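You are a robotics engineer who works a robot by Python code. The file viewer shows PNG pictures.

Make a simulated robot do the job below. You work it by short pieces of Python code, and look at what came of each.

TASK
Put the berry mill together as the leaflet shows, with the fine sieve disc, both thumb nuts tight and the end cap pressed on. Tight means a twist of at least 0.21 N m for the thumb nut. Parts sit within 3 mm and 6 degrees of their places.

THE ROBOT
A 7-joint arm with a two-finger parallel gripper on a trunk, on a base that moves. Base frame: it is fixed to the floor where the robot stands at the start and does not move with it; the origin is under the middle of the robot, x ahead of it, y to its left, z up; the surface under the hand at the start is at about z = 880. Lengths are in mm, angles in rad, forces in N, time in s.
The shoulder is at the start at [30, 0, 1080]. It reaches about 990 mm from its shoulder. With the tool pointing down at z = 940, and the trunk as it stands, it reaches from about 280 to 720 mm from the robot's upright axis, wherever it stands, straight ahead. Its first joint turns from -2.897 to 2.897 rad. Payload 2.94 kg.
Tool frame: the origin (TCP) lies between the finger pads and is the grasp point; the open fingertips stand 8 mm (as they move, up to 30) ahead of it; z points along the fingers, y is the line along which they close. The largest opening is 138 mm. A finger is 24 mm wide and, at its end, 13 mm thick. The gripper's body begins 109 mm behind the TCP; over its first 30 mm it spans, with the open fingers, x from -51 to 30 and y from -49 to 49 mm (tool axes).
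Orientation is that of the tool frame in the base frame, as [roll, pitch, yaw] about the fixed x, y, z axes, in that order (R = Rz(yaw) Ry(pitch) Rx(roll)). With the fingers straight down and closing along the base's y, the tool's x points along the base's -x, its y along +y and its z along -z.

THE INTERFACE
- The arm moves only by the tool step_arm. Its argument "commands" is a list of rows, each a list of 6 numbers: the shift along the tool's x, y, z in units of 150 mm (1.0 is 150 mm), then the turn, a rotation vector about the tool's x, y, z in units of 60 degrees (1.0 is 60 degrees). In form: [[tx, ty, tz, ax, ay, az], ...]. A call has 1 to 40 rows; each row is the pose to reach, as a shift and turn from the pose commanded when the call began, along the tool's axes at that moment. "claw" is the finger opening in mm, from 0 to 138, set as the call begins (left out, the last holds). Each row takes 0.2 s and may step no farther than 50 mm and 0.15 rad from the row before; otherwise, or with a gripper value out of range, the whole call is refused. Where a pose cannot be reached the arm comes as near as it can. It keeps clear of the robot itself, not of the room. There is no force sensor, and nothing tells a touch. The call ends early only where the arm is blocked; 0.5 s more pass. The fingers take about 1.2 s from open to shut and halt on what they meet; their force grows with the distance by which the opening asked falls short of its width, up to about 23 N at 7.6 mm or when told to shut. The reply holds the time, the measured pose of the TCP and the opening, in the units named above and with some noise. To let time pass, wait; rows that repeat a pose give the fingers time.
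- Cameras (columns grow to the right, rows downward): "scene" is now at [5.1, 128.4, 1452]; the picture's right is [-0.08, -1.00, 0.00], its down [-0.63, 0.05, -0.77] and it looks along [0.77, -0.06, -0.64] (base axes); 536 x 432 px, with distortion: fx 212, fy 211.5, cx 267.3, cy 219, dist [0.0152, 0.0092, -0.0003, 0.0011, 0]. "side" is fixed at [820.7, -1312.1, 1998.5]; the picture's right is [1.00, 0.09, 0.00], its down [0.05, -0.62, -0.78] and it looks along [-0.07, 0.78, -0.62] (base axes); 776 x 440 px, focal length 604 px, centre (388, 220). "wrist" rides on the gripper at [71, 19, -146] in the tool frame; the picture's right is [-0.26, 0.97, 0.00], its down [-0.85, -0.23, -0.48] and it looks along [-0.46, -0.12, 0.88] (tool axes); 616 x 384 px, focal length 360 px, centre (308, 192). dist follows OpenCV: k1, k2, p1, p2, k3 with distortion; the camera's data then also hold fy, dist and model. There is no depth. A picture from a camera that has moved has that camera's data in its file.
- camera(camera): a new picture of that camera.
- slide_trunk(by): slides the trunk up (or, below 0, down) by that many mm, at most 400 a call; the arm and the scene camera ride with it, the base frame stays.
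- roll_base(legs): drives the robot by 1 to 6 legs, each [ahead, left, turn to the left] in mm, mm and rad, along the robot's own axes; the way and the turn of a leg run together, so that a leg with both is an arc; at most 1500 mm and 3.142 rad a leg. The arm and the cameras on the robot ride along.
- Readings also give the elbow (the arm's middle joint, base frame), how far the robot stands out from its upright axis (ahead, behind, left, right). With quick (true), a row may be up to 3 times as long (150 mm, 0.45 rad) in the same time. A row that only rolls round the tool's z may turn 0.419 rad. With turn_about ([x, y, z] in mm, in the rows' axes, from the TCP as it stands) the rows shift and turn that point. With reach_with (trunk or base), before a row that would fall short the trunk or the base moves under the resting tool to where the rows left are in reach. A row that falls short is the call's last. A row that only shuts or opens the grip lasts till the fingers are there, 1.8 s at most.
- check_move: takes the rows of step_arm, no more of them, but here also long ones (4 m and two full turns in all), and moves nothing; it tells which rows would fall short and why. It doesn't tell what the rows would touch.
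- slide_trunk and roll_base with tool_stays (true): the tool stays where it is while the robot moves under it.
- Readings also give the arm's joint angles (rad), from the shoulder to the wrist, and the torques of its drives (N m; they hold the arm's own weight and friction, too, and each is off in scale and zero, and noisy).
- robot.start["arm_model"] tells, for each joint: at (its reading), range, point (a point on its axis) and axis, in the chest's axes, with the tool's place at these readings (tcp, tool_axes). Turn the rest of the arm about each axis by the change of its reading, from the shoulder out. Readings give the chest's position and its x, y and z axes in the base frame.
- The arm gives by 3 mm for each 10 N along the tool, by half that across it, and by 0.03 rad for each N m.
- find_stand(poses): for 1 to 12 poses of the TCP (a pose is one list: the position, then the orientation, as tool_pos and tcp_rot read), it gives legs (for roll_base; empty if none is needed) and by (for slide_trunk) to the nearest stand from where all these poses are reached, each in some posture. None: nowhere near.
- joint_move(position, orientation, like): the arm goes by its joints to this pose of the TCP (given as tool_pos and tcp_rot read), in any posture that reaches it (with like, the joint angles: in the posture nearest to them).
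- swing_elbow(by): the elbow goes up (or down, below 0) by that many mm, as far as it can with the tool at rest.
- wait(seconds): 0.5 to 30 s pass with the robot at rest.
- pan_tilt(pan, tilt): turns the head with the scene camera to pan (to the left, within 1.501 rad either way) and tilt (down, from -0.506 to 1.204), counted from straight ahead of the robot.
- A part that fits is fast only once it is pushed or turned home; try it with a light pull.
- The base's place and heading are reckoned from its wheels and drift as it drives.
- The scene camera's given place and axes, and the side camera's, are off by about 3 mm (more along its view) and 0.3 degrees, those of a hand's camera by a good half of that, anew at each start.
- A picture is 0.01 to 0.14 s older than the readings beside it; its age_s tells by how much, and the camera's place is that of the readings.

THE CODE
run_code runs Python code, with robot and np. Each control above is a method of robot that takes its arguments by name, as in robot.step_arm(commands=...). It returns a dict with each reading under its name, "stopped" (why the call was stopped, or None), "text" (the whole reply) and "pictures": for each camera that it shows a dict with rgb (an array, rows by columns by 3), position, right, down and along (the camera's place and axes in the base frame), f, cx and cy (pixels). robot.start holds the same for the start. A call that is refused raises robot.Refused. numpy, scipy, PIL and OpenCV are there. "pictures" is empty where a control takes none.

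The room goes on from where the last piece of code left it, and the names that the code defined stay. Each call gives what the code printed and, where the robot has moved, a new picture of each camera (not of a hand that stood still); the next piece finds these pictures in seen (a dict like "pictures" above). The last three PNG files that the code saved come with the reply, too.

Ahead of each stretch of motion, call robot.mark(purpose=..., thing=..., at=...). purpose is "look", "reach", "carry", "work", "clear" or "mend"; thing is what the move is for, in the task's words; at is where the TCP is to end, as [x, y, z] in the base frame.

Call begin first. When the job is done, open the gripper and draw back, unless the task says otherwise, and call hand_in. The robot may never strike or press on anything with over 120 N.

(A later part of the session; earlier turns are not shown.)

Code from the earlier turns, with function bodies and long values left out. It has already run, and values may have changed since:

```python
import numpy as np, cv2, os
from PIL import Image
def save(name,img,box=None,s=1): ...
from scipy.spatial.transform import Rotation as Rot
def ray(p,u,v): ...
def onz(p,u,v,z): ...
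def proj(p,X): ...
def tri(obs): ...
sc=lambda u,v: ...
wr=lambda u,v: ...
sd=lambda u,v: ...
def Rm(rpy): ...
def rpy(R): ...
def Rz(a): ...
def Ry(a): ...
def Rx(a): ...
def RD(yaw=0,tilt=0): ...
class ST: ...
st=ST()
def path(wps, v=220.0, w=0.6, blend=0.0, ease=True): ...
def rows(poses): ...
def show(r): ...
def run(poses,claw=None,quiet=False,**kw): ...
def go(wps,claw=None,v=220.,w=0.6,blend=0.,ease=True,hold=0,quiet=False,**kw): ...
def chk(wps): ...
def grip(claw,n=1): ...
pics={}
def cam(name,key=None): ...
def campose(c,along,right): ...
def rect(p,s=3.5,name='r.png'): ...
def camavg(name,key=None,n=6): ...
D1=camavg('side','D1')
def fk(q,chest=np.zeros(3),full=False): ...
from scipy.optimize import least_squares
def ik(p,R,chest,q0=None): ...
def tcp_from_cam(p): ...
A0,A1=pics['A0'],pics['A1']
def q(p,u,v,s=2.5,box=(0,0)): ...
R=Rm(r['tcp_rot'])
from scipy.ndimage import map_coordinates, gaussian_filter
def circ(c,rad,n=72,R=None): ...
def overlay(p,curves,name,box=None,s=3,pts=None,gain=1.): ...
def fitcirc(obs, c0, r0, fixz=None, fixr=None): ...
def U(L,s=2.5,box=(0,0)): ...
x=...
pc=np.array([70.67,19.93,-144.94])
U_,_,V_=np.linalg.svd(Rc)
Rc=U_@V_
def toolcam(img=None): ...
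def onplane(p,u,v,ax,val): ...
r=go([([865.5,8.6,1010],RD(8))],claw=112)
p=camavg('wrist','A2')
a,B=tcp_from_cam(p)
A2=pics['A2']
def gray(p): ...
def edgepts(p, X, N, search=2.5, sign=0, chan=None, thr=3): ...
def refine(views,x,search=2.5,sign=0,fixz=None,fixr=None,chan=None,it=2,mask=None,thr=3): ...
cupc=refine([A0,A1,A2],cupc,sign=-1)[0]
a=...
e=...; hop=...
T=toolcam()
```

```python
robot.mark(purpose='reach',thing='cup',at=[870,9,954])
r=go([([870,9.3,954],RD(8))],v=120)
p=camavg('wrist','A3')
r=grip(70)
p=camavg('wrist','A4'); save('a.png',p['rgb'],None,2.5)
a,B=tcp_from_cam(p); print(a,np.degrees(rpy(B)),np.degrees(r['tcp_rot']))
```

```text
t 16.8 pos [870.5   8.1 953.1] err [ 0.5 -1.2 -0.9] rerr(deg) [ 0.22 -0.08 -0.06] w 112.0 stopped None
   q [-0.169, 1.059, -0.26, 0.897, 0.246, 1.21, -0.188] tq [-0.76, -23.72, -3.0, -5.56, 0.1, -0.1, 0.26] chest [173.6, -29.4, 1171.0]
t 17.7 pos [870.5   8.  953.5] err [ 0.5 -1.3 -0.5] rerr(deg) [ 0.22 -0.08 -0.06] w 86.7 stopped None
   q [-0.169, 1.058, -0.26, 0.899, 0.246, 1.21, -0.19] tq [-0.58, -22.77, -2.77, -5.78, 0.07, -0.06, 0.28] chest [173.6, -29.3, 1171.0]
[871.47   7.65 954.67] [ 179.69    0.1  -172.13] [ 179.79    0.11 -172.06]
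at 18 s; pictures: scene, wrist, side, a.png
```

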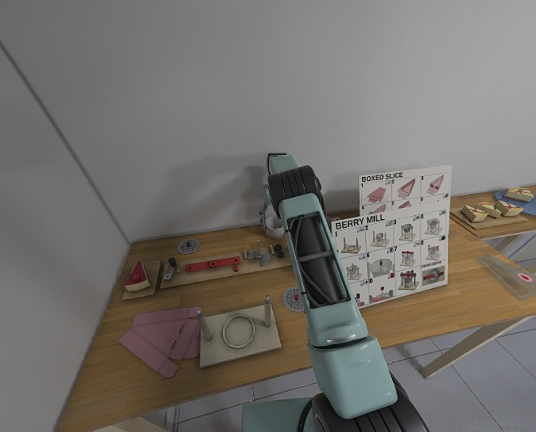

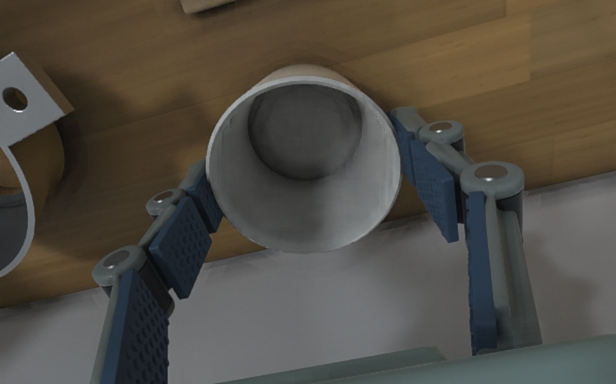

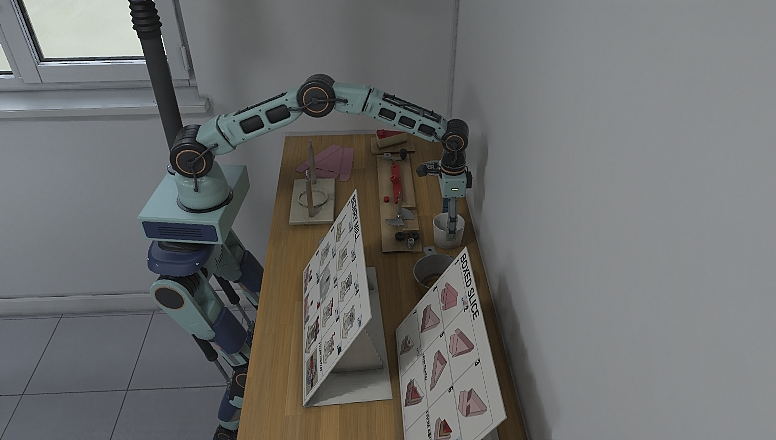

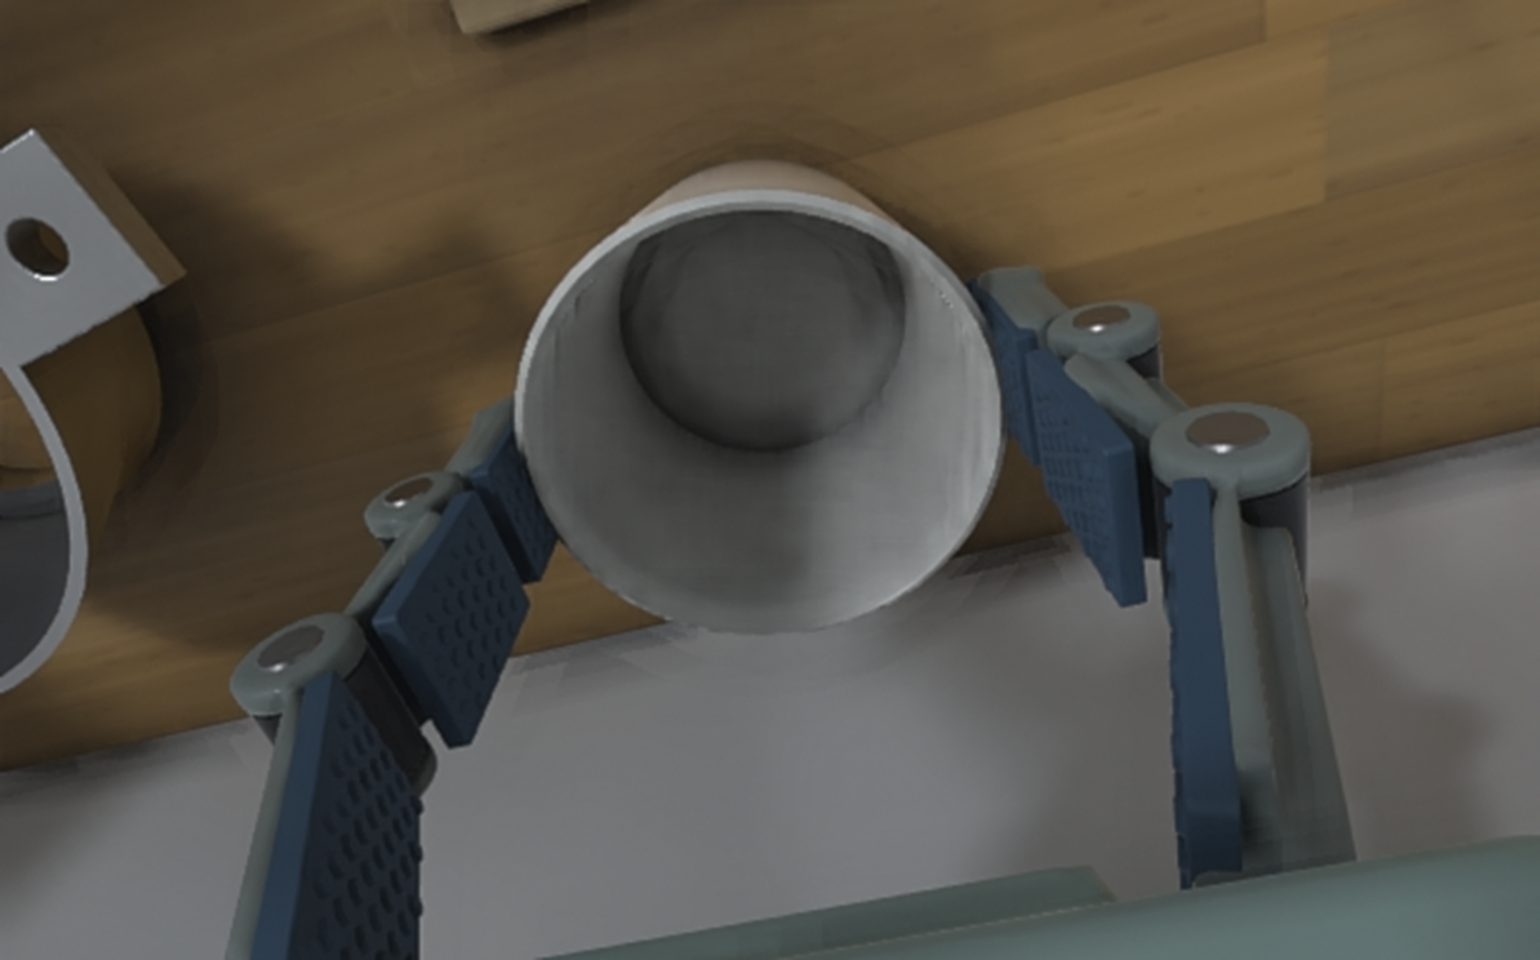

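```python
A3,A4=pics['A3'],pics['A4']
print(refine([A1,A2,A3],cupc,sign=-1,search=2))
b=(180,0)
tipR=q(A0,122,683,5.5,b); tipL=q(A0,1410,326,5.5,b)
for z in [1053,1056,1059]: 
    a,c=onz(*tipR,z),onz(*tipL,z); print(a,c,np.linalg.norm(a-c),(a+c)/2)
for z in [895,900,905]: print(fitcirc([(A0,U([(490,320),(730,63),(963,320),(730,563),(557,140),(897,135),(895,490),(560,490)],5.5,b))],[452,157,z],48,fixz=z))
robot.mark(purpose='carry',thing='cup',at=[452,157,968])
r=go([([868,10,985],RD(8)),([790,35,1080],RD(0)),([600,105,1140],RD(-22)),([452,157,1135],RD(-37))],blend=0.25)
p=camavg('wrist','B0'); save('a.png',p['rgb'],None,2.5)
a,B=tcp_from_cam(p); print(a,np.degrees(rpy(B)),np.degrees(r['tcp_rot']))
```

```text
(array([868.54,   7.28, 950.84,  44.37]), np.float64(0.42), [88, 89, 47])
[ 466.7    69.53 1053.  ] [ 442.3   241.42 1053.  ] 173.6100806751729 [ 454.5   155.47 1053.  ]
[ 465.87   70.55 1056.  ] [ 441.75  240.47 1056.  ] 171.61685357212838 [ 453.81  155.51 1056.  ]
[ 465.04   71.57 1059.  ] [ 441.2   239.51 1059.  ] 169.62362646908392 [ 453.12  155.54 1059.  ]
(array([454.03, 155.7 , 895.  ,  47.44]), np.float64(0.15195109268447515))
(array([453.32, 155.73, 900.  ,  46.88]), np.float64(0.15013817479069141))
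(array([452.61, 155.76, 905.  ,  46.31]), np.float64(0.14832530257044))
t 20.9 pos [ 450.5  156.6 1134.5] err [-1.5 -0.4 -0.5] rerr(deg) [-0.1  -0.28 -0.45] w 70.3 stopped None
   q [-0.962, -0.157, -0.278, 2.182, -0.052, 1.108, 1.358] tq [-0.13, -5.84, -1.06, -6.05, 0.13, 0.01, 0.28] chest [173.7, -29.4, 1170.9]
[ 452.41  158.2  1135.59] [179.87   0.3  142.67] [179.91   0.29 142.55]
at 21 s; pictures: scene, wrist, side, a.png
```

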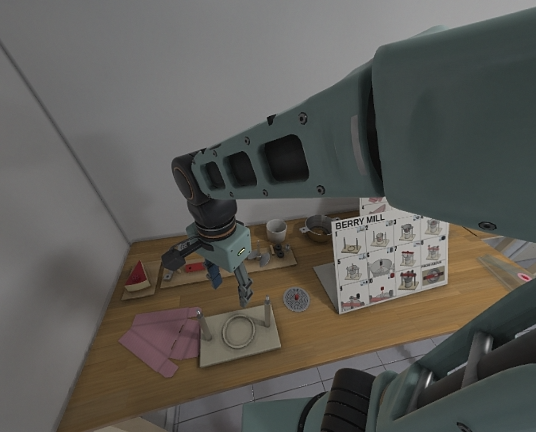

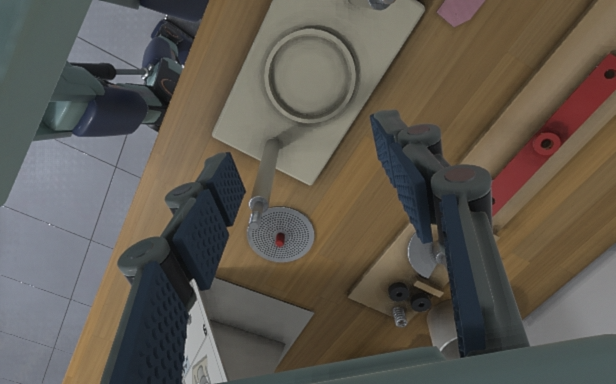

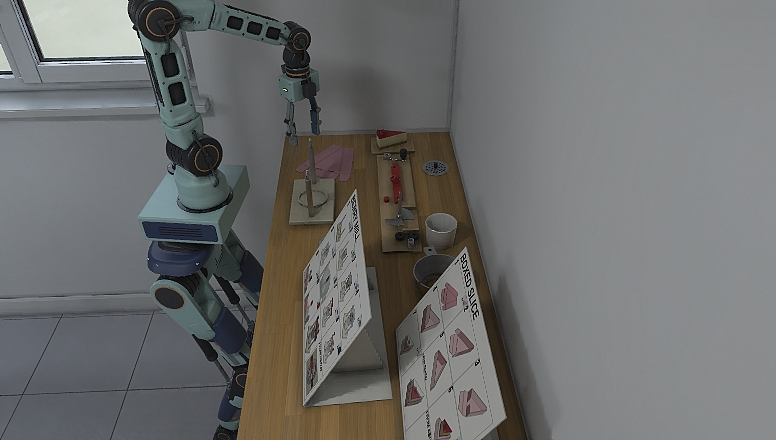

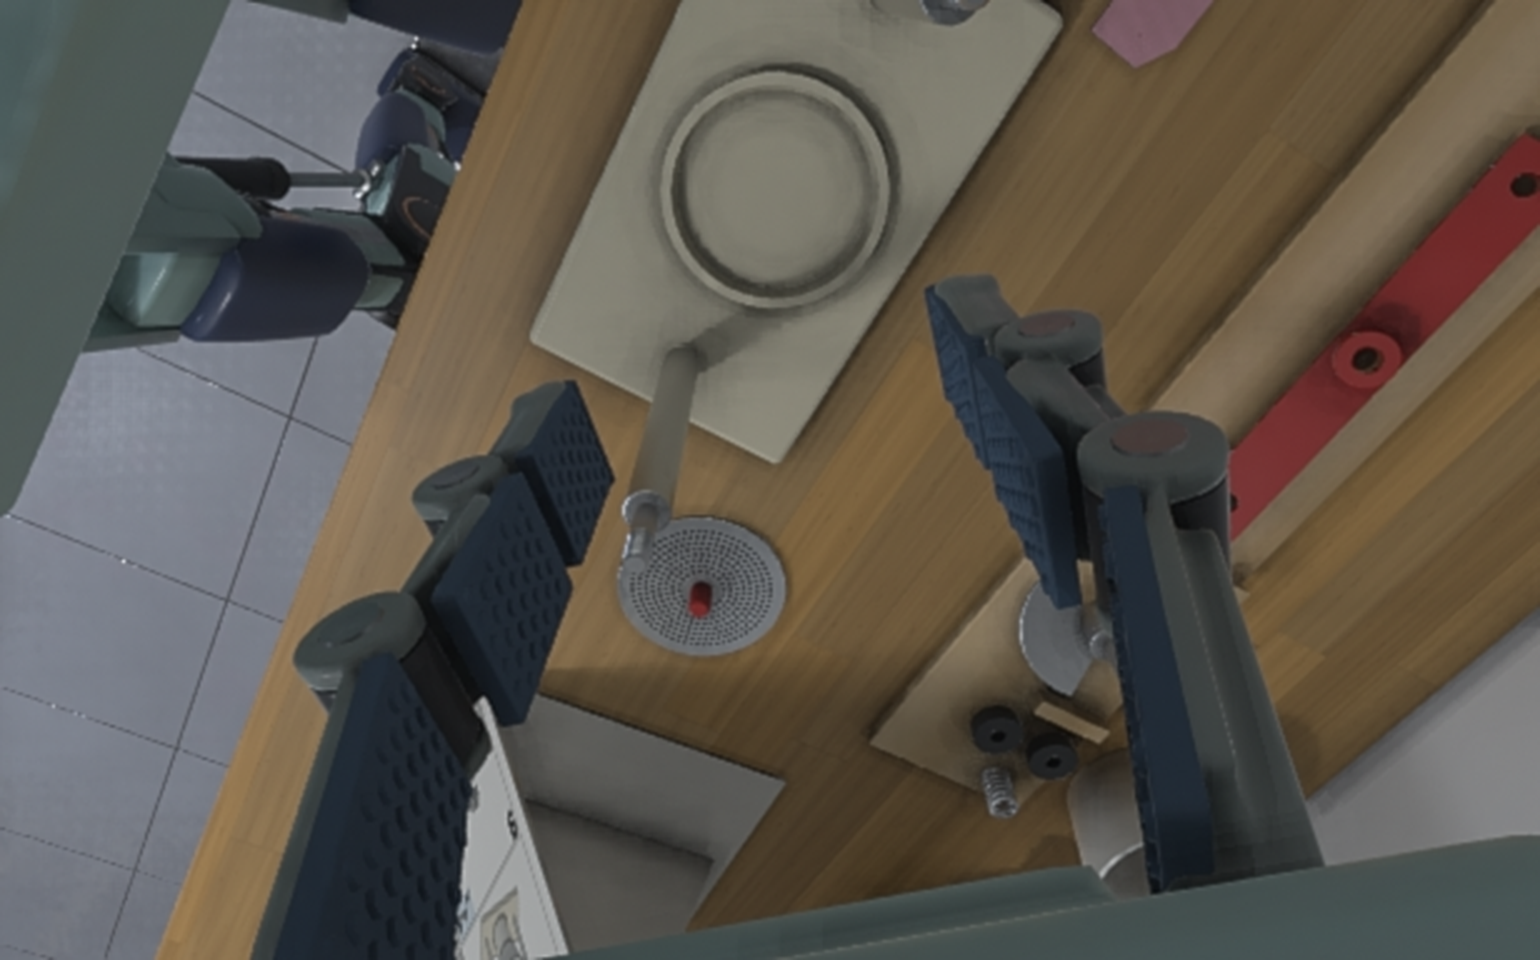

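```python
B0=pics['B0']; D2=camavg('side','D2'); S2=camavg('scene','S2')
save('a.png',np.hstack([D1['rgb'][140:300,365:485],D2['rgb'][140:300,365:485]]),None,6)
save('b.png',S2['rgb'],(225,205,345,275),10)
pts={'nutA':[(574,683),(608,343),(997,735)],'nutB':[(595,732),(639,431),(1053,761)],'spring':[(530,738),(544,435),(1003,807)],'boss':[(1024,595),(1309,154),(1367,359)],
'boardc':[(462,618),(446,244),(869,741)]}
for k,(a,b,c) in pts.items(): print(k,*tri([q(A0,*a),q(A1,*b),q(B0,*c)]))
print('tipR',*tri([tipR,q(B0,634,564)]))
print('holeL',*tri([q(A0,1175,559),q(B0,1524,185)]))
print('pin',*tri([q(A0,425,403),q(B0,700,607)]))
print('c',*tri([q(A0,597,343),q(B0,778,463)]),*tri([q(A0,492,66),q(B0,530,340)]),*tri([q(A0,1046,220),q(B0,1062,18)]))
x,e=fitcirc([(A0,U([(490,320),(730,63),(963,320),(730,563),(557,140),(897,135),(895,490),(560,490)],5.5,(180,0))),(B0,U([(662,190),(775,70),(890,190),(778,308)]))],[452,157,900],48); print(x,e)
print(refine([A0,B0],x,search=1.5,sign=-1))
print('cup now',onz(D2,441,221,951),'was',onz(D1,448.7,220,951))
```

```text
nutA [734.07  -0.49 902.32] [1.2, 2.0, 2.7]
nutB [775.02   3.56 900.87] [1.9, 1.7, 3.1]
spring [766.83 -33.21 911.48] [1.4, 1.8, 3.2]
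boss [691.18 259.66 920.08] [2.1, 1.6, 3.2]
boardc [690.11 -59.29 887.45] [1.8, 2.0, 3.6]
tipR [ 469.01   67.28 1046.57] [0.5, 0.5]
holeL [720.02 361.41 864.27] [1.3, 1.3]
pin [564.1  -51.83 863.84] [0.0, 0.0]
c [542.97  47.92 862.7 ] [0.2, 0.2] [406.29  31.81 871.59] [0.1, 0.1] [512.3  284.97 849.35] [0.5, 0.5]
[458.24 155.47 867.02  50.66] 0.5027025230307948
(array([458.1 , 154.93, 869.73,  50.28]), np.float64(0.32), [90, 90])
cup now [853.67   6.73 951.  ] was [874.93  13.05 951.  ]
at 21 s; pictures: a.png, b.png
```

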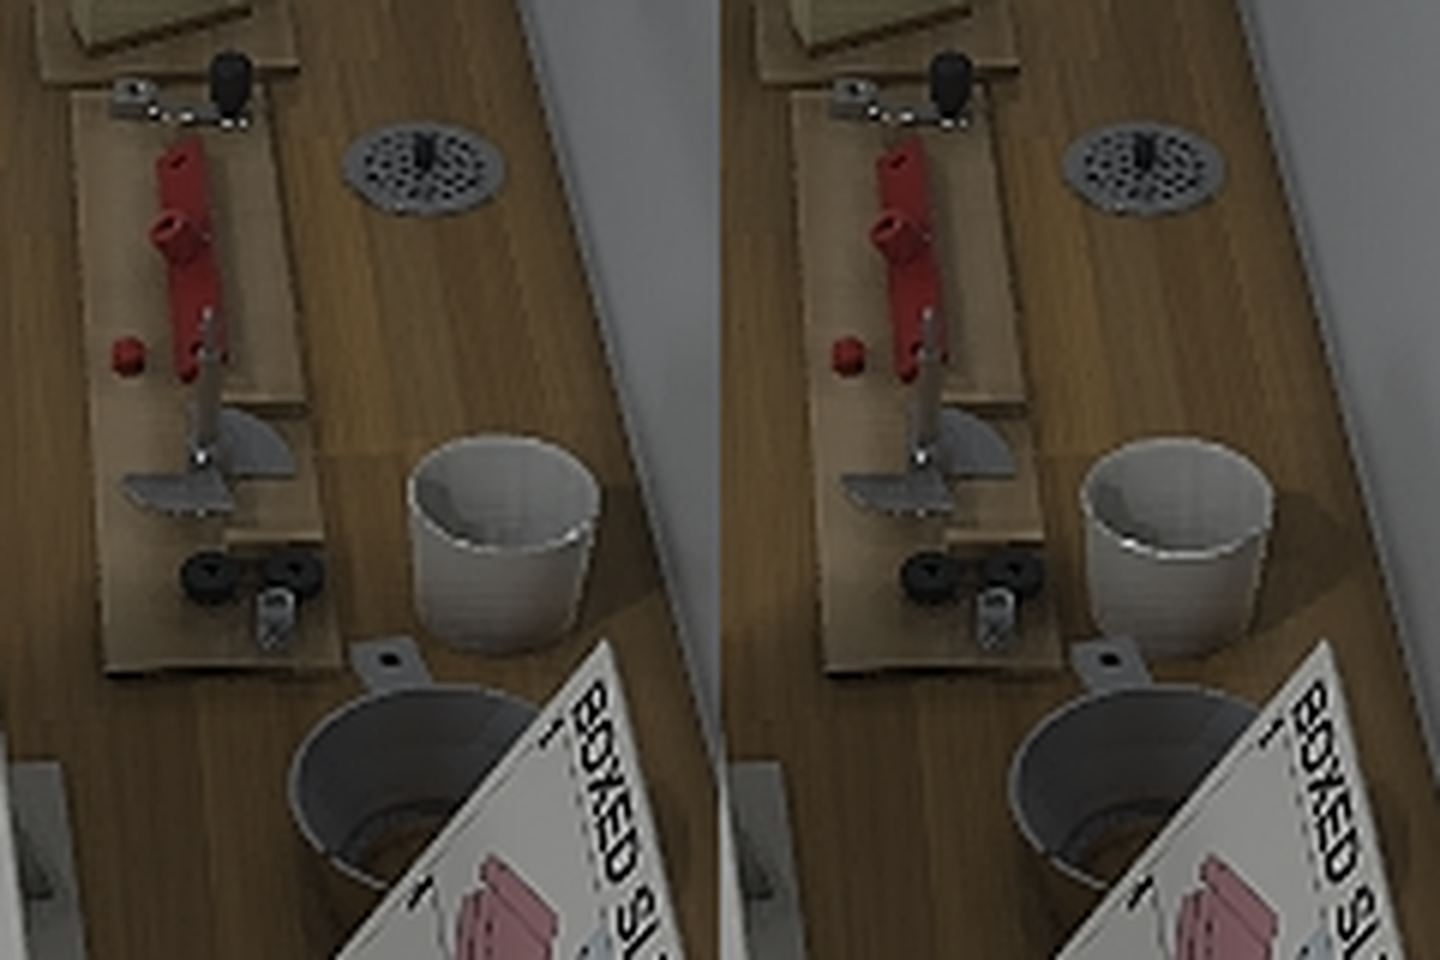

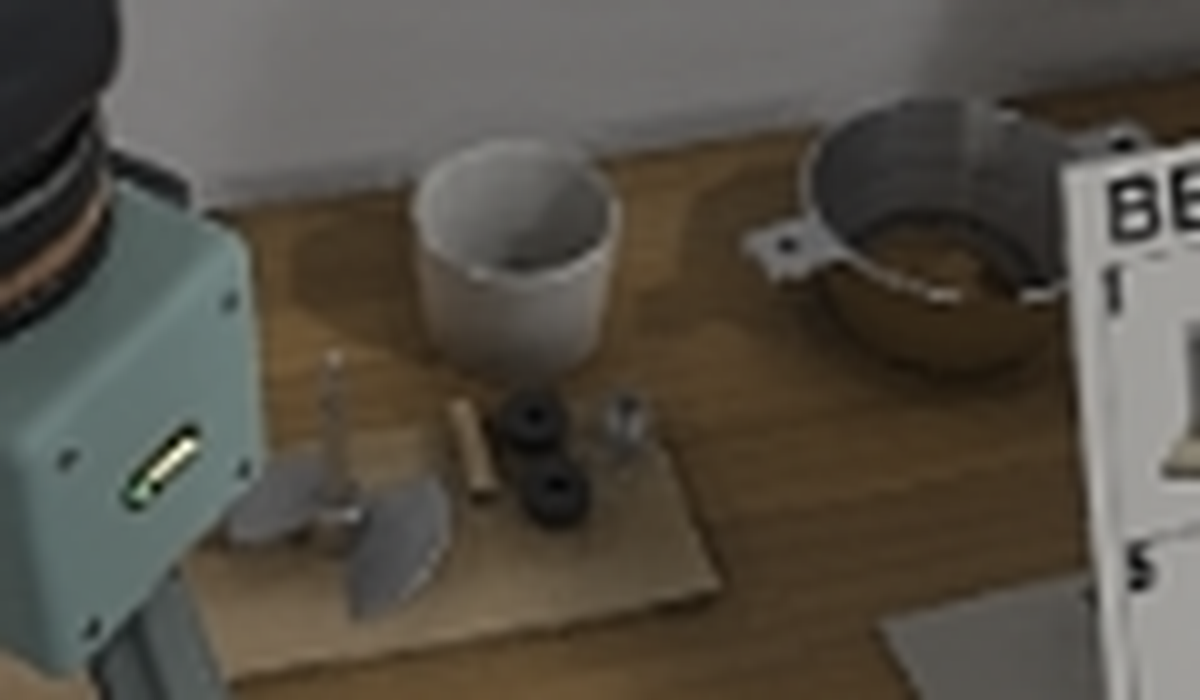

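```python
# attach the readings to each stored picture
idx={'A0':None}
def reading_for(p):
    a,B=tcp_from_cam(p); best=min(st.log,key=lambda l:np.linalg.norm(np.array(l[2]['tool_pos'])-a)+100*np.linalg.norm(Rm(l[2]['tcp_rot'])-B))
    return np.array(best[2]['tool_pos']),Rm(best[2]['tcp_rot'])
for k in ['A1','A2','A3','A4','B0']: pics[k]['rd']=reading_for(pics[k])
pics['A0']['rd']=(np.array([466.5,149.7,1169.0]),Rm([3.138,0.002,-3.003]))
for k in ['A0','A1','A2','A3','A4','B0']:
    a,B=tcp_from_cam(pics[k]); rp,rR=pics[k]['rd']; print(k,a-rp,np.degrees(Rot.from_matrix(B@rR.T).as_rotvec()))
def ortho(p,z,x0,x1,y0,y1,s=1.):
    gx,gy=np.meshgrid(np.arange(x0,x1,1/s),np.arange(y0,y1,1/s))
    X=np.stack([gx,gy,np.full_like(gx,z)],-1)
    uv=proj(p,X.reshape(-1,3)).reshape(*gx.shape,2).astype(np.float32)
    return cv2.remap(p['rgb'],uv[...,0],uv[...,1],cv2.INTER_CUBIC),uv
ims=[ortho(pics[k],882,330,970,-250,450)[0] for k in ['A0','A1','A2','B0']]
save('a.png',np.vstack([np.hstack(ims[:2]),np.hstack(ims[2:])]))
```

```text
A0 [ 0.82 -0.83  0.37] [-0.05  0.05 -0.06]
A1 [0.08 0.07 0.03] [ 0.03 -0.01  0.01]
A2 [ 1.58 -0.25  0.87] [ 0.15 -0.01 -0.05]
A3 [ 0.91 -0.34  0.76] [ 0.03  0.05 -0.08]
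A4 [ 0.97 -0.35  1.17] [ 0.1   0.03 -0.07]
B0 [1.91 1.6  1.09] [ 0.02 -0.03  0.12]
at 21 s; pictures: a.png
```

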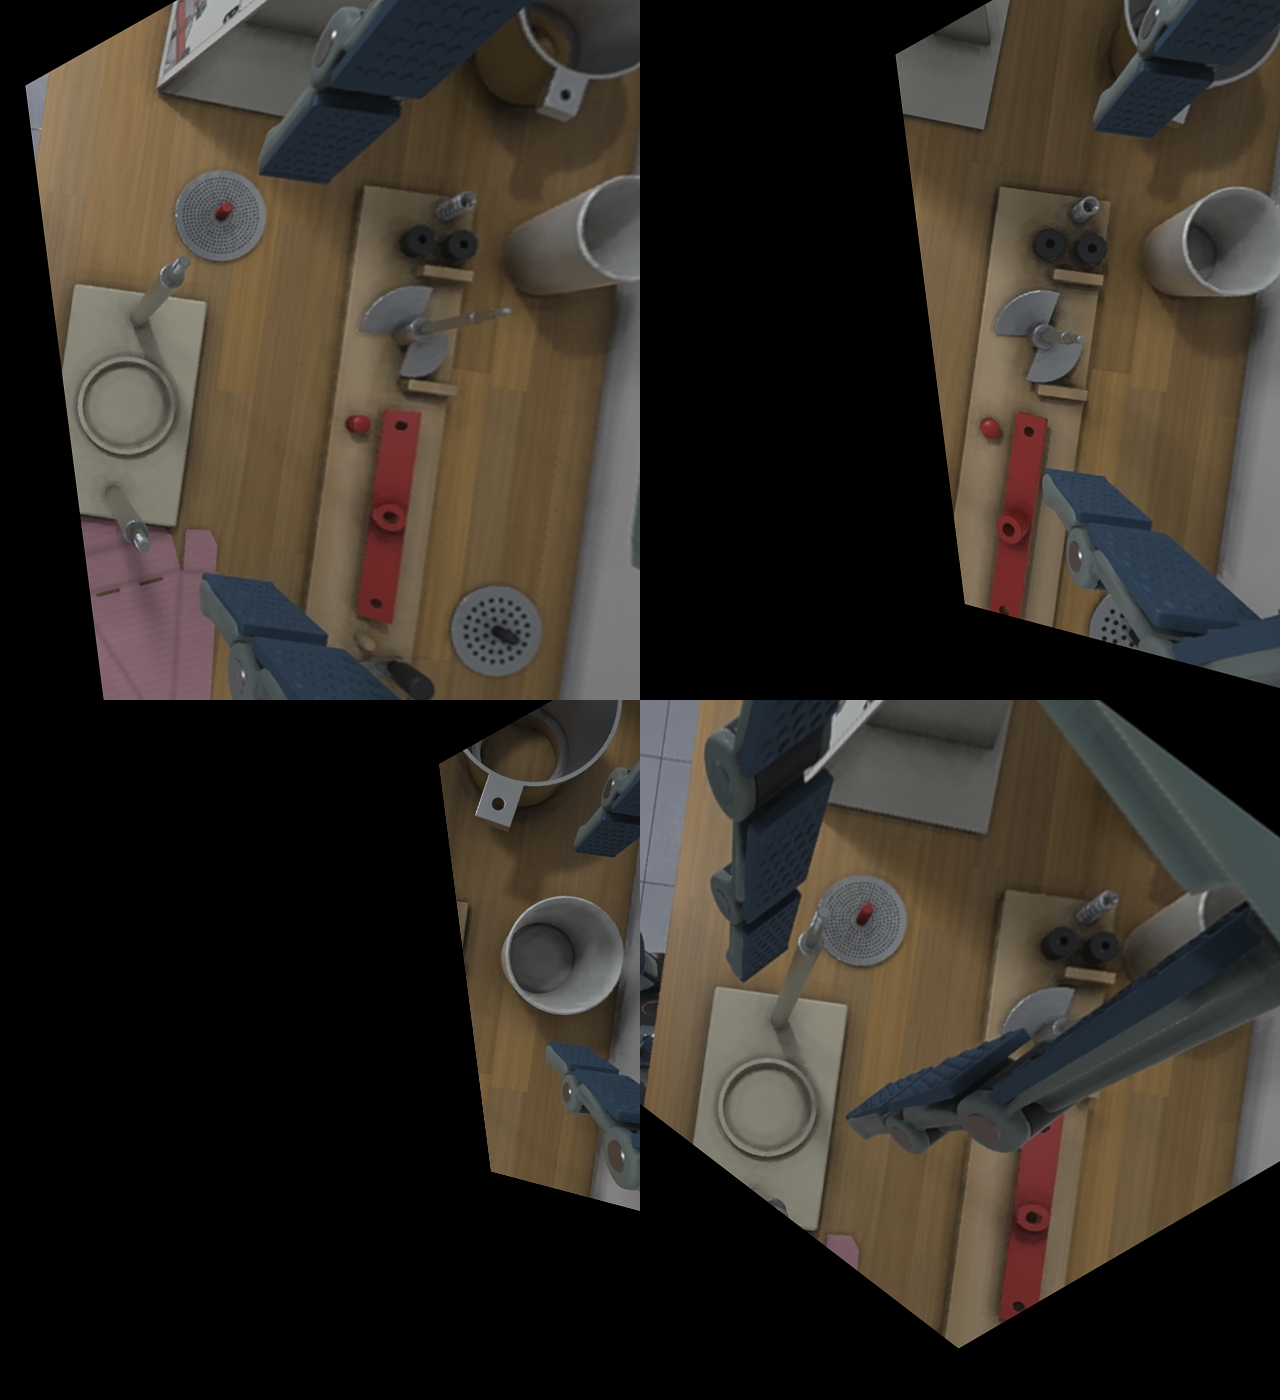

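```python
from scipy.ndimage import binary_erosion, minimum_filter
X0,X1,Y0,Y1=300,970,-300,480
gx_,gy_=np.meshgrid(np.arange(X0,X1,1.),np.arange(Y0,Y1,1.))
uu=(gx_-688)*np.cos(np.radians(8))+(gy_+59)*np.sin(np.radians(8)); vv=-(gx_-688)*np.sin(np.radians(8))+(gy_+59)*np.cos(np.radians(8))
excl=((uu>-14)&(uu<140)&(vv>-14)&(vv<520))|(np.hypot(gx_-846,gy_+188)<95)
def prep(p,z=882):
    im,uv=ortho(p,z,X0,X1,Y0,Y1); f=im.astype(float)
    m=(f[...,0]>f[...,2]*1.55)&(f[...,1]>f[...,2]*1.25)&(f[...,0]>35)&(f[...,0]<f[...,1]*1.6)&(uv[...,0]>2)&(uv[...,0]<613)&(uv[...,1]>2)&(uv[...,1]<381)&~excl
    m=binary_erosion(m,iterations=6)
    g=np.log(f[...,0]+f[...,1]+5); w=m.astype(float)
    a=gaussian_filter(g*w,1.2)/(gaussian_filter(w,1.2)+1e-6); b=gaussian_filter(g*w,6)/(gaussian_filter(w,6)+1e-6)
    return ((a-b)*w).astype(np.float32),m
def match(pa,pb,z=882,h=24,S=7):
    (a,ma),(b,mb)=prep(pa,z),prep(pb,z); out=[]
    for y in range(h+S,a.shape[0]-h-S,20):
        for x in range(h+S,a.shape[1]-h-S,20):
            mm=ma[y-h:y+h,x-h:x+h]&mb[y-h:y+h,x-h:x+h]
            if mm.mean()<0.85: continue
            t=a[y-h:y+h,x-h:x+h]; s=b[y-h-S:y+h+S,x-h-S:x+h+S]
            c=cv2.matchTemplate(s,t,cv2.TM_CCOEFF_NORMED); j,i=np.unravel_index(c.argmax(),c.shape)
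            if c[j,i]<0.75 or min(i,j)<1 or max(i,j)>2*S-1: continue
            g=np.array([c[j,i+1]-c[j,i-1],c[j+1,i]-c[j-1,i]])/2
            H=-np.array([[c[j,i+1]+c[j,i-1]-2*c[j,i],(c[j+1,i+1]+c[j-1,i-1]-c[j+1,i-1]-c[j-1,i+1])/4],[0,c[j+1,i]+c[j-1,i]-2*c[j,i]]]); H[1,0]=H[0,1]
            ev,V=np.linalg.eigh(H)
            if ev[0]<1e-3: continue
            d=np.array([i-S,j-S])+np.linalg.solve(H,g)
            Wt=(V*np.sqrt(ev/(1.02-c[j,i]))).T*1.5
            out.append((proj(pa,[x+X0,y+Y0,z])[0],proj(pb,[x+X0+d[0],y+Y0+d[1],z])[0],Wt,d,(x+X0,y+Y0),c[j,i]))
    return out
import itertools
M={}
for a,b in itertools.combinations(['A0','A1','A2','A3','B0'],2):
    m=match(pics[a],pics[b])
    if m: M[a,b]=m; print(a,b,len(m),np.median([x[3] for x in m],0),np.std([x[3] for x in m],0),np.mean([x[5] for x in m]))
```

```text
A0 A1 40 [-0.38  0.43] [0.29 0.77] 0.9206759
A0 A2 11 [0.57 0.48] [0.46 1.16] 0.90887314
A0 A3 3 [1.04 0.39] [0.06 0.04] 0.9434568
A0 B0 42 [1.13 5.11] [0.42 1.95] 0.94570386
A1 A2 11 [0.96 0.04] [0.23 0.78] 0.9547443
A1 A3 3 [1.42 0.03] [0.03 0.04] 0.94870543
A1 B0 34 [1.67 4.59] [0.44 2.23] 0.93876684
A2 A3 2 [ 0.48 -0.05] [0.02 0.03] 0.96236885
A2 B0 7 [0.88 3.56] [0.37 3.06] 0.955213
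A3 B0 2 [0.14 4.77] [0.04 0.02] 0.96432495
at 21 s; pictures: none, as the robot has not moved
```

```python
FE={'nutA':{'A0':(574,683),'A1':(608,343),'B0':(997,735)},'nutB':{'A0':(595,732),'A1':(639,431),'B0':(1053,761)},'boss':{'A0':(1024,595),'A1':(1309,154),'B0':(1367,359)},
'boardc':{'A0':(462,618),'A1':(446,244),'B0':(869,741)},'holeL':{'A0':(1175,559),'B0':(1524,185)},'holeR':{'A0':(869,626),'A1':(1053,238)},
'tipR':{'A0':(505.5,310),'B0':(634,564)},'pin':{'A0':(425,403),'B0':(700,607)},'c1':{'A0':(597,343),'B0':(778,463)},'c2':{'A0':(492,66),'B0':(530,340)},
'shaft':{'A0':(709,772),'A1':(836,384)},'ear':{'A0':(418,860),'A2':(235,207),'A4':(38,248)},'lb':{'A1':(294,222),'B0':(786,780)},'tab':{'A0':(1084,304),'B0':(1136,68)}}
FE={k:{v:U([uv])[0] for v,uv in d.items()} for k,d in FE.items()}
CI={'ring':dict(x=np.array([453.3,155.7,900,46.9]),obs={})}
for k in ['A0','B0']:
    x=refine([pics[k]],fitcirc([(pics[k],U([(490,320),(730,63),(963,320),(730,563)],5.5,(180,0)) if k=='A0' else U([(662,190),(775,70),(890,190),(778,308)]))],[453,155,900],47,fixz=900)[0],search=1.5,sign=-1,fixz=900)[0]
    X=circ(x[:3],x[3],24); CI['ring']['obs'][k]=edgepts(pics[k],X,(X-x[:3])/x[3],1.5,-1)
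CI['cup']=dict(x=np.array([868.5,7.3,951,44.3]),obs={})
for k in ['A1','A2','A3']:
    x=CI['cup']['x']; X=circ(x[:3],x[3],24); CI['cup']['obs'][k]=edgepts(pics[k],X,(X-x[:3])/x[3],2,-1)
def rays(c,uv):
    uv=np.atleast_2d(uv); d=c['along']+np.outer((uv[:,0]-308)/c['f'],c['right'])+np.outer((uv[:,1]-192)/c['f'],c['down']); return d
def onzs(c,uv,z):
    d=rays(c,uv); return c['position']+d*((z-c['position'][2])/d[:,2])[:,None]
def mkcam(tp,tR,m,rgb=None):
    Rw=tR@Rot.from_rotvec(m[3:6]/1000).as_matrix()@Rc
    return dict(position=tp+tR@(pc+m[:3]),right=Rw[:,0],down=Rw[:,1],along=Rw[:,2],f=360.1*(1+m[6]/1000),cx=308.,cy=192.,rgb=rgb)
def BA(keys,hyp,sp=0.5,sr=1.5,sf=0.01,verbose=True):
    base={k:(pics[k]['rd'] if hyp=='rd' else tcp_from_cam(pics[k])) for k in keys}
    fe={n:{k:v for k,v in d.items() if k in keys} for n,d in FE.items()}; fe={n:d for n,d in fe.items() if len(d)>1}
    ci={n:c for n,c in CI.items() if sum(k in keys for k in c['obs'])>0}
    x0=np.r_[np.zeros(7),882.,np.zeros(6*len(keys)),np.concatenate([tri([(pics[k],*uv) for k,uv in d.items()])[0] for d in fe.values()]),np.concatenate([c['x'] for c in ci.values()])]
    Ma={ab:(np.array([x[0] for x in m]),np.array([x[1] for x in m]),np.array([x[2] for x in m])) for ab,m in M.items() if ab[0] in keys and ab[1] in keys}
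    def cams(x):
        return {k:mkcam(base[k][0]+x[8+6*i:11+6*i],Rot.from_rotvec(x[11+6*i:14+6*i]/1000).as_matrix()@base[k][1],x[:7],pics[k]['rgb']) for i,k in enumerate(keys)}
    o=8+6*len(keys); o2=o+3*len(fe)
    def f(x,parts=False):
        C=cams(x); r0=np.r_[x[:3]/2,x[3:6]/4,x[6]/sf,(x[7]-881)/3]; r1=(x[8:o].reshape(-1,6)/np.r_[[sp]*3,[sr]*3]).ravel()
        r2=np.concatenate([(proj(C[k],x[o+3*i:o+3*i+3])[0]-uv)/0.5 for i,d in enumerate(fe.values()) for k,uv in d.items()])
        r3=np.concatenate([np.einsum('nij,nj->ni',W,(onzs(C[a],ua,x[7])-onzs(C[b],ub,x[7]))[:,:2]).ravel() for (a,b),(ua,ub,W) in Ma.items()])
        r4=[]
        for i,c in enumerate(ci.values()):
            y=x[o2+4*i:o2+4*i+4]
            for k,uv in c['obs'].items():
                if k in keys and len(uv): r4.append((np.linalg.norm(onzs(C[k],np.array(uv),y[2])[:,:2]-y[:2],axis=1)-y[3])/(0.5*np.linalg.norm(C[k]['position']-y[:3])/360))
            r4.append([(y[2]-c['x'][2])/c.get('sz',30)])
        r4=np.concatenate(r4)
        return (r0,r1,r2,r3,r4) if parts else np.concatenate([r0,r1,r2,r3,r4])
    s=least_squares(f,x0,loss='soft_l1',f_scale=1.5); x=s.x
    sd=np.sqrt(np.diag(np.linalg.pinv(s.jac.T@s.jac)))
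    pts={n:x[o+3*i:o+3*i+3] for i,n in enumerate(fe)}; pts.update({n:x[o2+4*i:o2+4*i+4] for i,n in enumerate(ci)})
    if verbose:
        print(hyp,'cost',round(s.cost,1),[(round(float((a**2).sum()),1),len(a)) for a in f(x,True)]); print(' mount',x[:7],'+-',sd[:7],'z0',round(x[7],2),round(sd[7],2))
        for i,k in enumerate(keys): print('  ',k,x[8+6*i:14+6*i])
    return x[:7],x[7],cams(x),pts
keys=['A0','A1','A2','A3','A4','B0']
for h in ['cam','rd']:
    m,z0,C,pts=BA(keys,h); print(pts)
```

```text
cam cost 73.4 [(6.3, 8), (9.1, 36), (95.1, 66), (92.0, 310), (59.1, 111)]
 mount [-4.54 -0.16  0.59 -1.69 -2.74  1.84  0.  ] +- [1.22 0.88 1.73 1.75 1.41 1.92 0.01] z0 882.28 1.79
   A0 [-0.16  0.13  0.09  1.1  -0.22  0.01]
   A1 [ 0.61  0.02  0.01 -0.28 -0.4  -1.44]
   A2 [ 0.03 -0.68  0.66 -0.1   0.13  0.56]
   A3 [-0.22  0.27 -0.16 -0.18  0.11  0.13]
   A4 [-0.08  0.33 -0.28  0.29 -0.11 -0.21]
   B0 [-0.07 -0.2  -0.21 -0.08  0.58  0.48]
{'nutA': array([737.89,  -0.43, 904.05]), 'nutB': array([778.23,   3.83, 903.33]), 'boss': array([696.34, 258.78, 921.18]), 'boardc': array([694.14, -58.9 , 888.81]), 'holeL': array([697.18, 344.99, 902.72]), 'holeR': array([718.21, 175.53, 905.96]), 'tipR': array([ 469.23,   73.71, 1061.24]), 'pin': array([557.63, -36.39, 892.91]), 'c1': array([537.49,  57.17, 893.72]), 'c2': array([410.7 ,  42.19, 900.96]), 'shaft': array([731.26,  86.2 , 990.54]), 'ear': array([ 824.51, -107.16,  947.6 ]), 'lb': array([ 679.03, -118.76,  882.4 ]), 'tab': array([512.95, 265.02, 981.29]), 'ring': array([458.45, 156.84, 903.75,  46.22]), 'cup': array([873.46,   7.67, 951.52,  44.29])}
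rd cost 73.6 [(1.9, 8), (12.4, 36), (95.6, 66), (91.4, 310), (59.8, 111)]
 mount [-1.5   0.43  0.36 -2.32 -2.01  3.2   0.  ] +- [1.12 0.86 1.7  1.74 1.39 1.98 0.01] z0 881.78 1.75
   A0 [-0.09 -0.14 -0.08 -0.06  0.35 -0.83]
   A1 [ 0.04  0.4  -0.35  0.08  0.46 -1.01]
   A2 [ 0.61 -0.56  0.86  0.74 -0.31 -0.12]
   A3 [-0.29  0.18 -0.15 -0.2   0.03 -0.05]
   A4 [-0.16  0.18 -0.17  0.18 -0.07 -0.24]
   B0 [ 0.01 -0.12  0.13 -0.76 -0.11  2.56]
{'nutA': array([733.7,   0. , 903.4]), 'nutB': array([774.03,   4.23, 902.7 ]), 'boss': array([692.31, 259.33, 920.83]), 'boardc': array([689.82, -58.43, 888.22]), 'holeL': array([692.72, 345.19, 903.01]), 'holeR': array([714.15, 176.08, 905.49]), 'tipR': array([ 465.27,   74.25, 1060.19]), 'pin': array([553.46, -35.87, 892.04]), 'c1': array([533.43,  57.78, 892.84]), 'c2': array([406.5 ,  42.81, 899.76]), 'shaft': array([727.39,  86.67, 989.78]), 'ear': array([ 820.2 , -106.88,  946.83]), 'lb': array([ 674.63, -118.35,  881.79]), 'tab': array([509.04, 265.79, 980.8 ]), 'ring': array([454.44, 157.65, 902.88,  46.26]), 'cup': array([869.19,   8.09, 951.04,  44.27])}
at 21 s; pictures: none, as the robot has not moved
```

```python
FE['tab']={'A0':U([(1052,294)])[0],'B0':U([(1136,68)])[0]}; FE['tab2']={'A0':U([(1053,245)])[0],'B0':U([(1094,32)])[0]}
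MOUNT,z0,C,pts=BA(keys,'rd',verbose=False); print(MOUNT,z0,pts['tab'],pts['tab2'])
def snap(key,n=6):
    p=camavg('wrist',key,n); p['rd']=(np.array(st.last['tool_pos']),Rm(st.last['tcp_rot'])); p['w']=st.last['width']
    a,B=tcp_from_cam(p); print(key,'cam-rd',a-p['rd'][0],np.degrees(Rot.from_matrix(B@p['rd'][1].T).as_rotvec()))
    c=mkcam(*p['rd'],MOUNT,p['rgb']); c['rd']=p['rd']; C[key]=c
    return c
robot.mark(purpose='mend',thing='cup',at=[847,2,946])
r=go([([740,45,1085],RD(-25)),([847,2,1005],RD(-20))],claw=110,blend=0.25)
c=snap('B1')
x=np.array([847,2,951,44.3]); x=refine([c],x,search=10,sign=-1,fixz=951,fixr=44.3)[0]; print(refine([c],x,search=2,sign=-1,fixz=951))
overlay(c,[circ(x[:3],x[3])],'a.png',None,2.5);
```

```text
[-1.6   0.35  0.36 -2.51 -2.04  3.23  0.  ] 881.7948854870068 [544.   283.52 876.16] [516.67 280.08 888.61]
t 24.4 pos [ 846.9   -0.2 1004.2] err [-0.1 -2.2 -0.8] rerr(deg) [-0.01  0.07 -0.09] w 109.3 stopped None
   q [-0.222, 0.932, -0.361, 1.019, 0.305, 1.241, 0.25] tq [-1.04, -22.5, -3.76, -5.54, -0.02, -0.09, 0.33] chest [173.6, -29.3, 1170.9]
B1 cam-rd [1.25 1.2  0.1 ] [ 0.17 -0.12 -0.3 ]
(array([847.64,   4.54, 951.  ,  44.39]), np.float64(0.18), [87])
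at 24 s; pictures: scene, wrist, side, a.png
```

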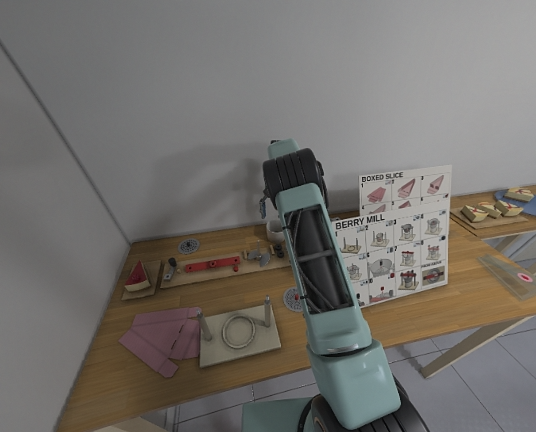

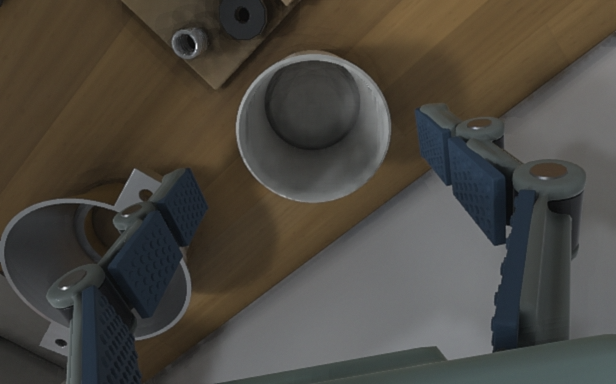

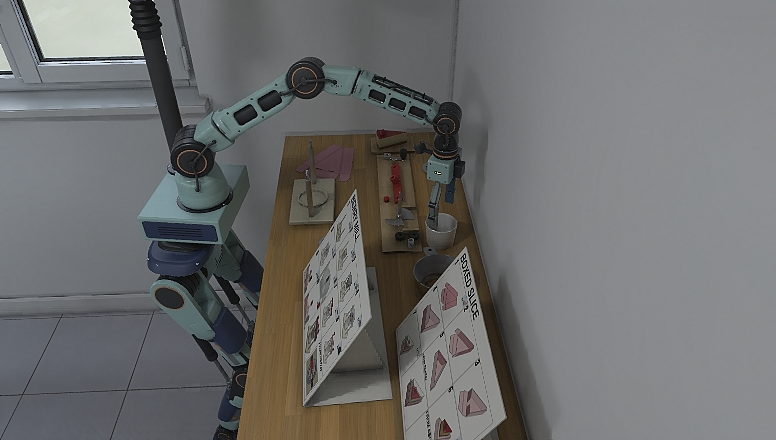

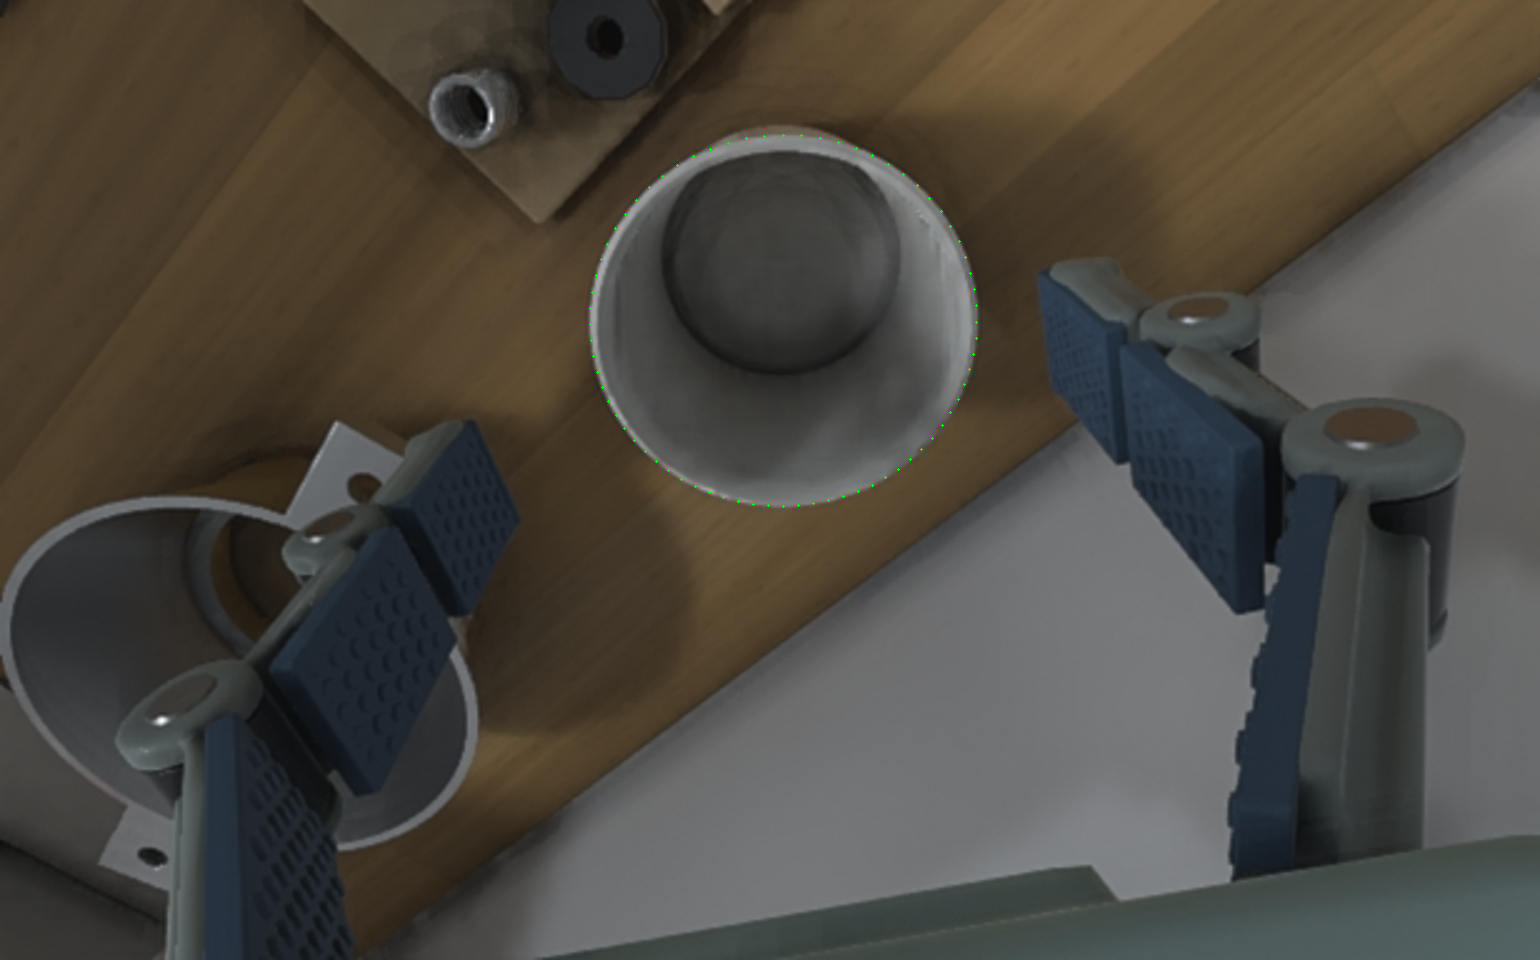

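```python
r=go([([847.6,5.8,944],RD(-20))],v=120)
c=snap('B2')
r=grip(0)
c3=snap('B3')
robot.mark(purpose='carry',thing='cup',at=[454.4,157.6,958])
r=go([([847.6,5.8,964],RD(-20))],v=60)
c4=snap('B4')
x=np.array([847.6,4.5,951,44.3])
print(refine([c],x,search=3,sign=-1,fixr=44.3)); print(refine([c3],x,search=3,sign=-1,fixr=44.3)); print(refine([c4],x+[0,0,20,0],search=4,sign=-1,fixr=44.3))
save('a.png',np.vstack([c3['rgb'][40:290,130:490],c4['rgb'][40:290,130:490]]),None,2.6)
```

```text
t 25.8 pos [846.7   5.3 944. ] err [-0.9 -0.5  0. ] rerr(deg) [ 0.03 -0.01 -0.37] w 109.3 stopped None
   q [-0.239, 1.002, -0.368, 1.068, 0.342, 1.129, 0.234] tq [-0.9, -22.83, -3.59, -5.29, 0.11, -0.1, 0.27] chest [173.7, -29.3, 1170.4]
B2 cam-rd [ 0.86 -0.04  1.22] [-0.03 -0.04  0.15]
t 27.3 pos [846.2   5.4 944.7] err [-1.4 -0.4  0.7] rerr(deg) [ 0.09  0.15 -0.14] w 86.5 stopped None
   q [-0.239, 1.0, -0.368, 1.068, 0.342, 1.129, 0.232] tq [-0.66, -22.38, -3.75, -5.59, 0.08, -0.04, 0.3] chest [173.7, -29.3, 1170.4]
B3 cam-rd [ 1.39 -1.22  0.18] [ 0.04 -0.17 -0.19]
t 28.4 pos [846.1   6.2 964.2] err [-1.5  0.4  0.2] rerr(deg) [ 0.09  0.15 -0.14] w 86.5 stopped None
   q [-0.241, 0.976, -0.372, 1.059, 0.335, 1.162, 0.237] tq [-0.44, -22.52, -3.94, -5.95, 0.04, 0.03, 0.32] chest [173.7, -29.3, 1170.4]
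B4 cam-rd [ 1.47 -1.07 -0.08] [-0.03 -0.15 -0.17]
(array([847.95,   4.94, 951.36,  44.3 ]), np.float64(0.38), [86])
(array([847.48,   4.77, 951.16,  44.3 ]), np.float64(0.43), [86])
(array([847.38,   5.45, 970.49,  44.3 ]), np.float64(0.5), [89])
at 28 s; pictures: scene, wrist, side, a.png
```

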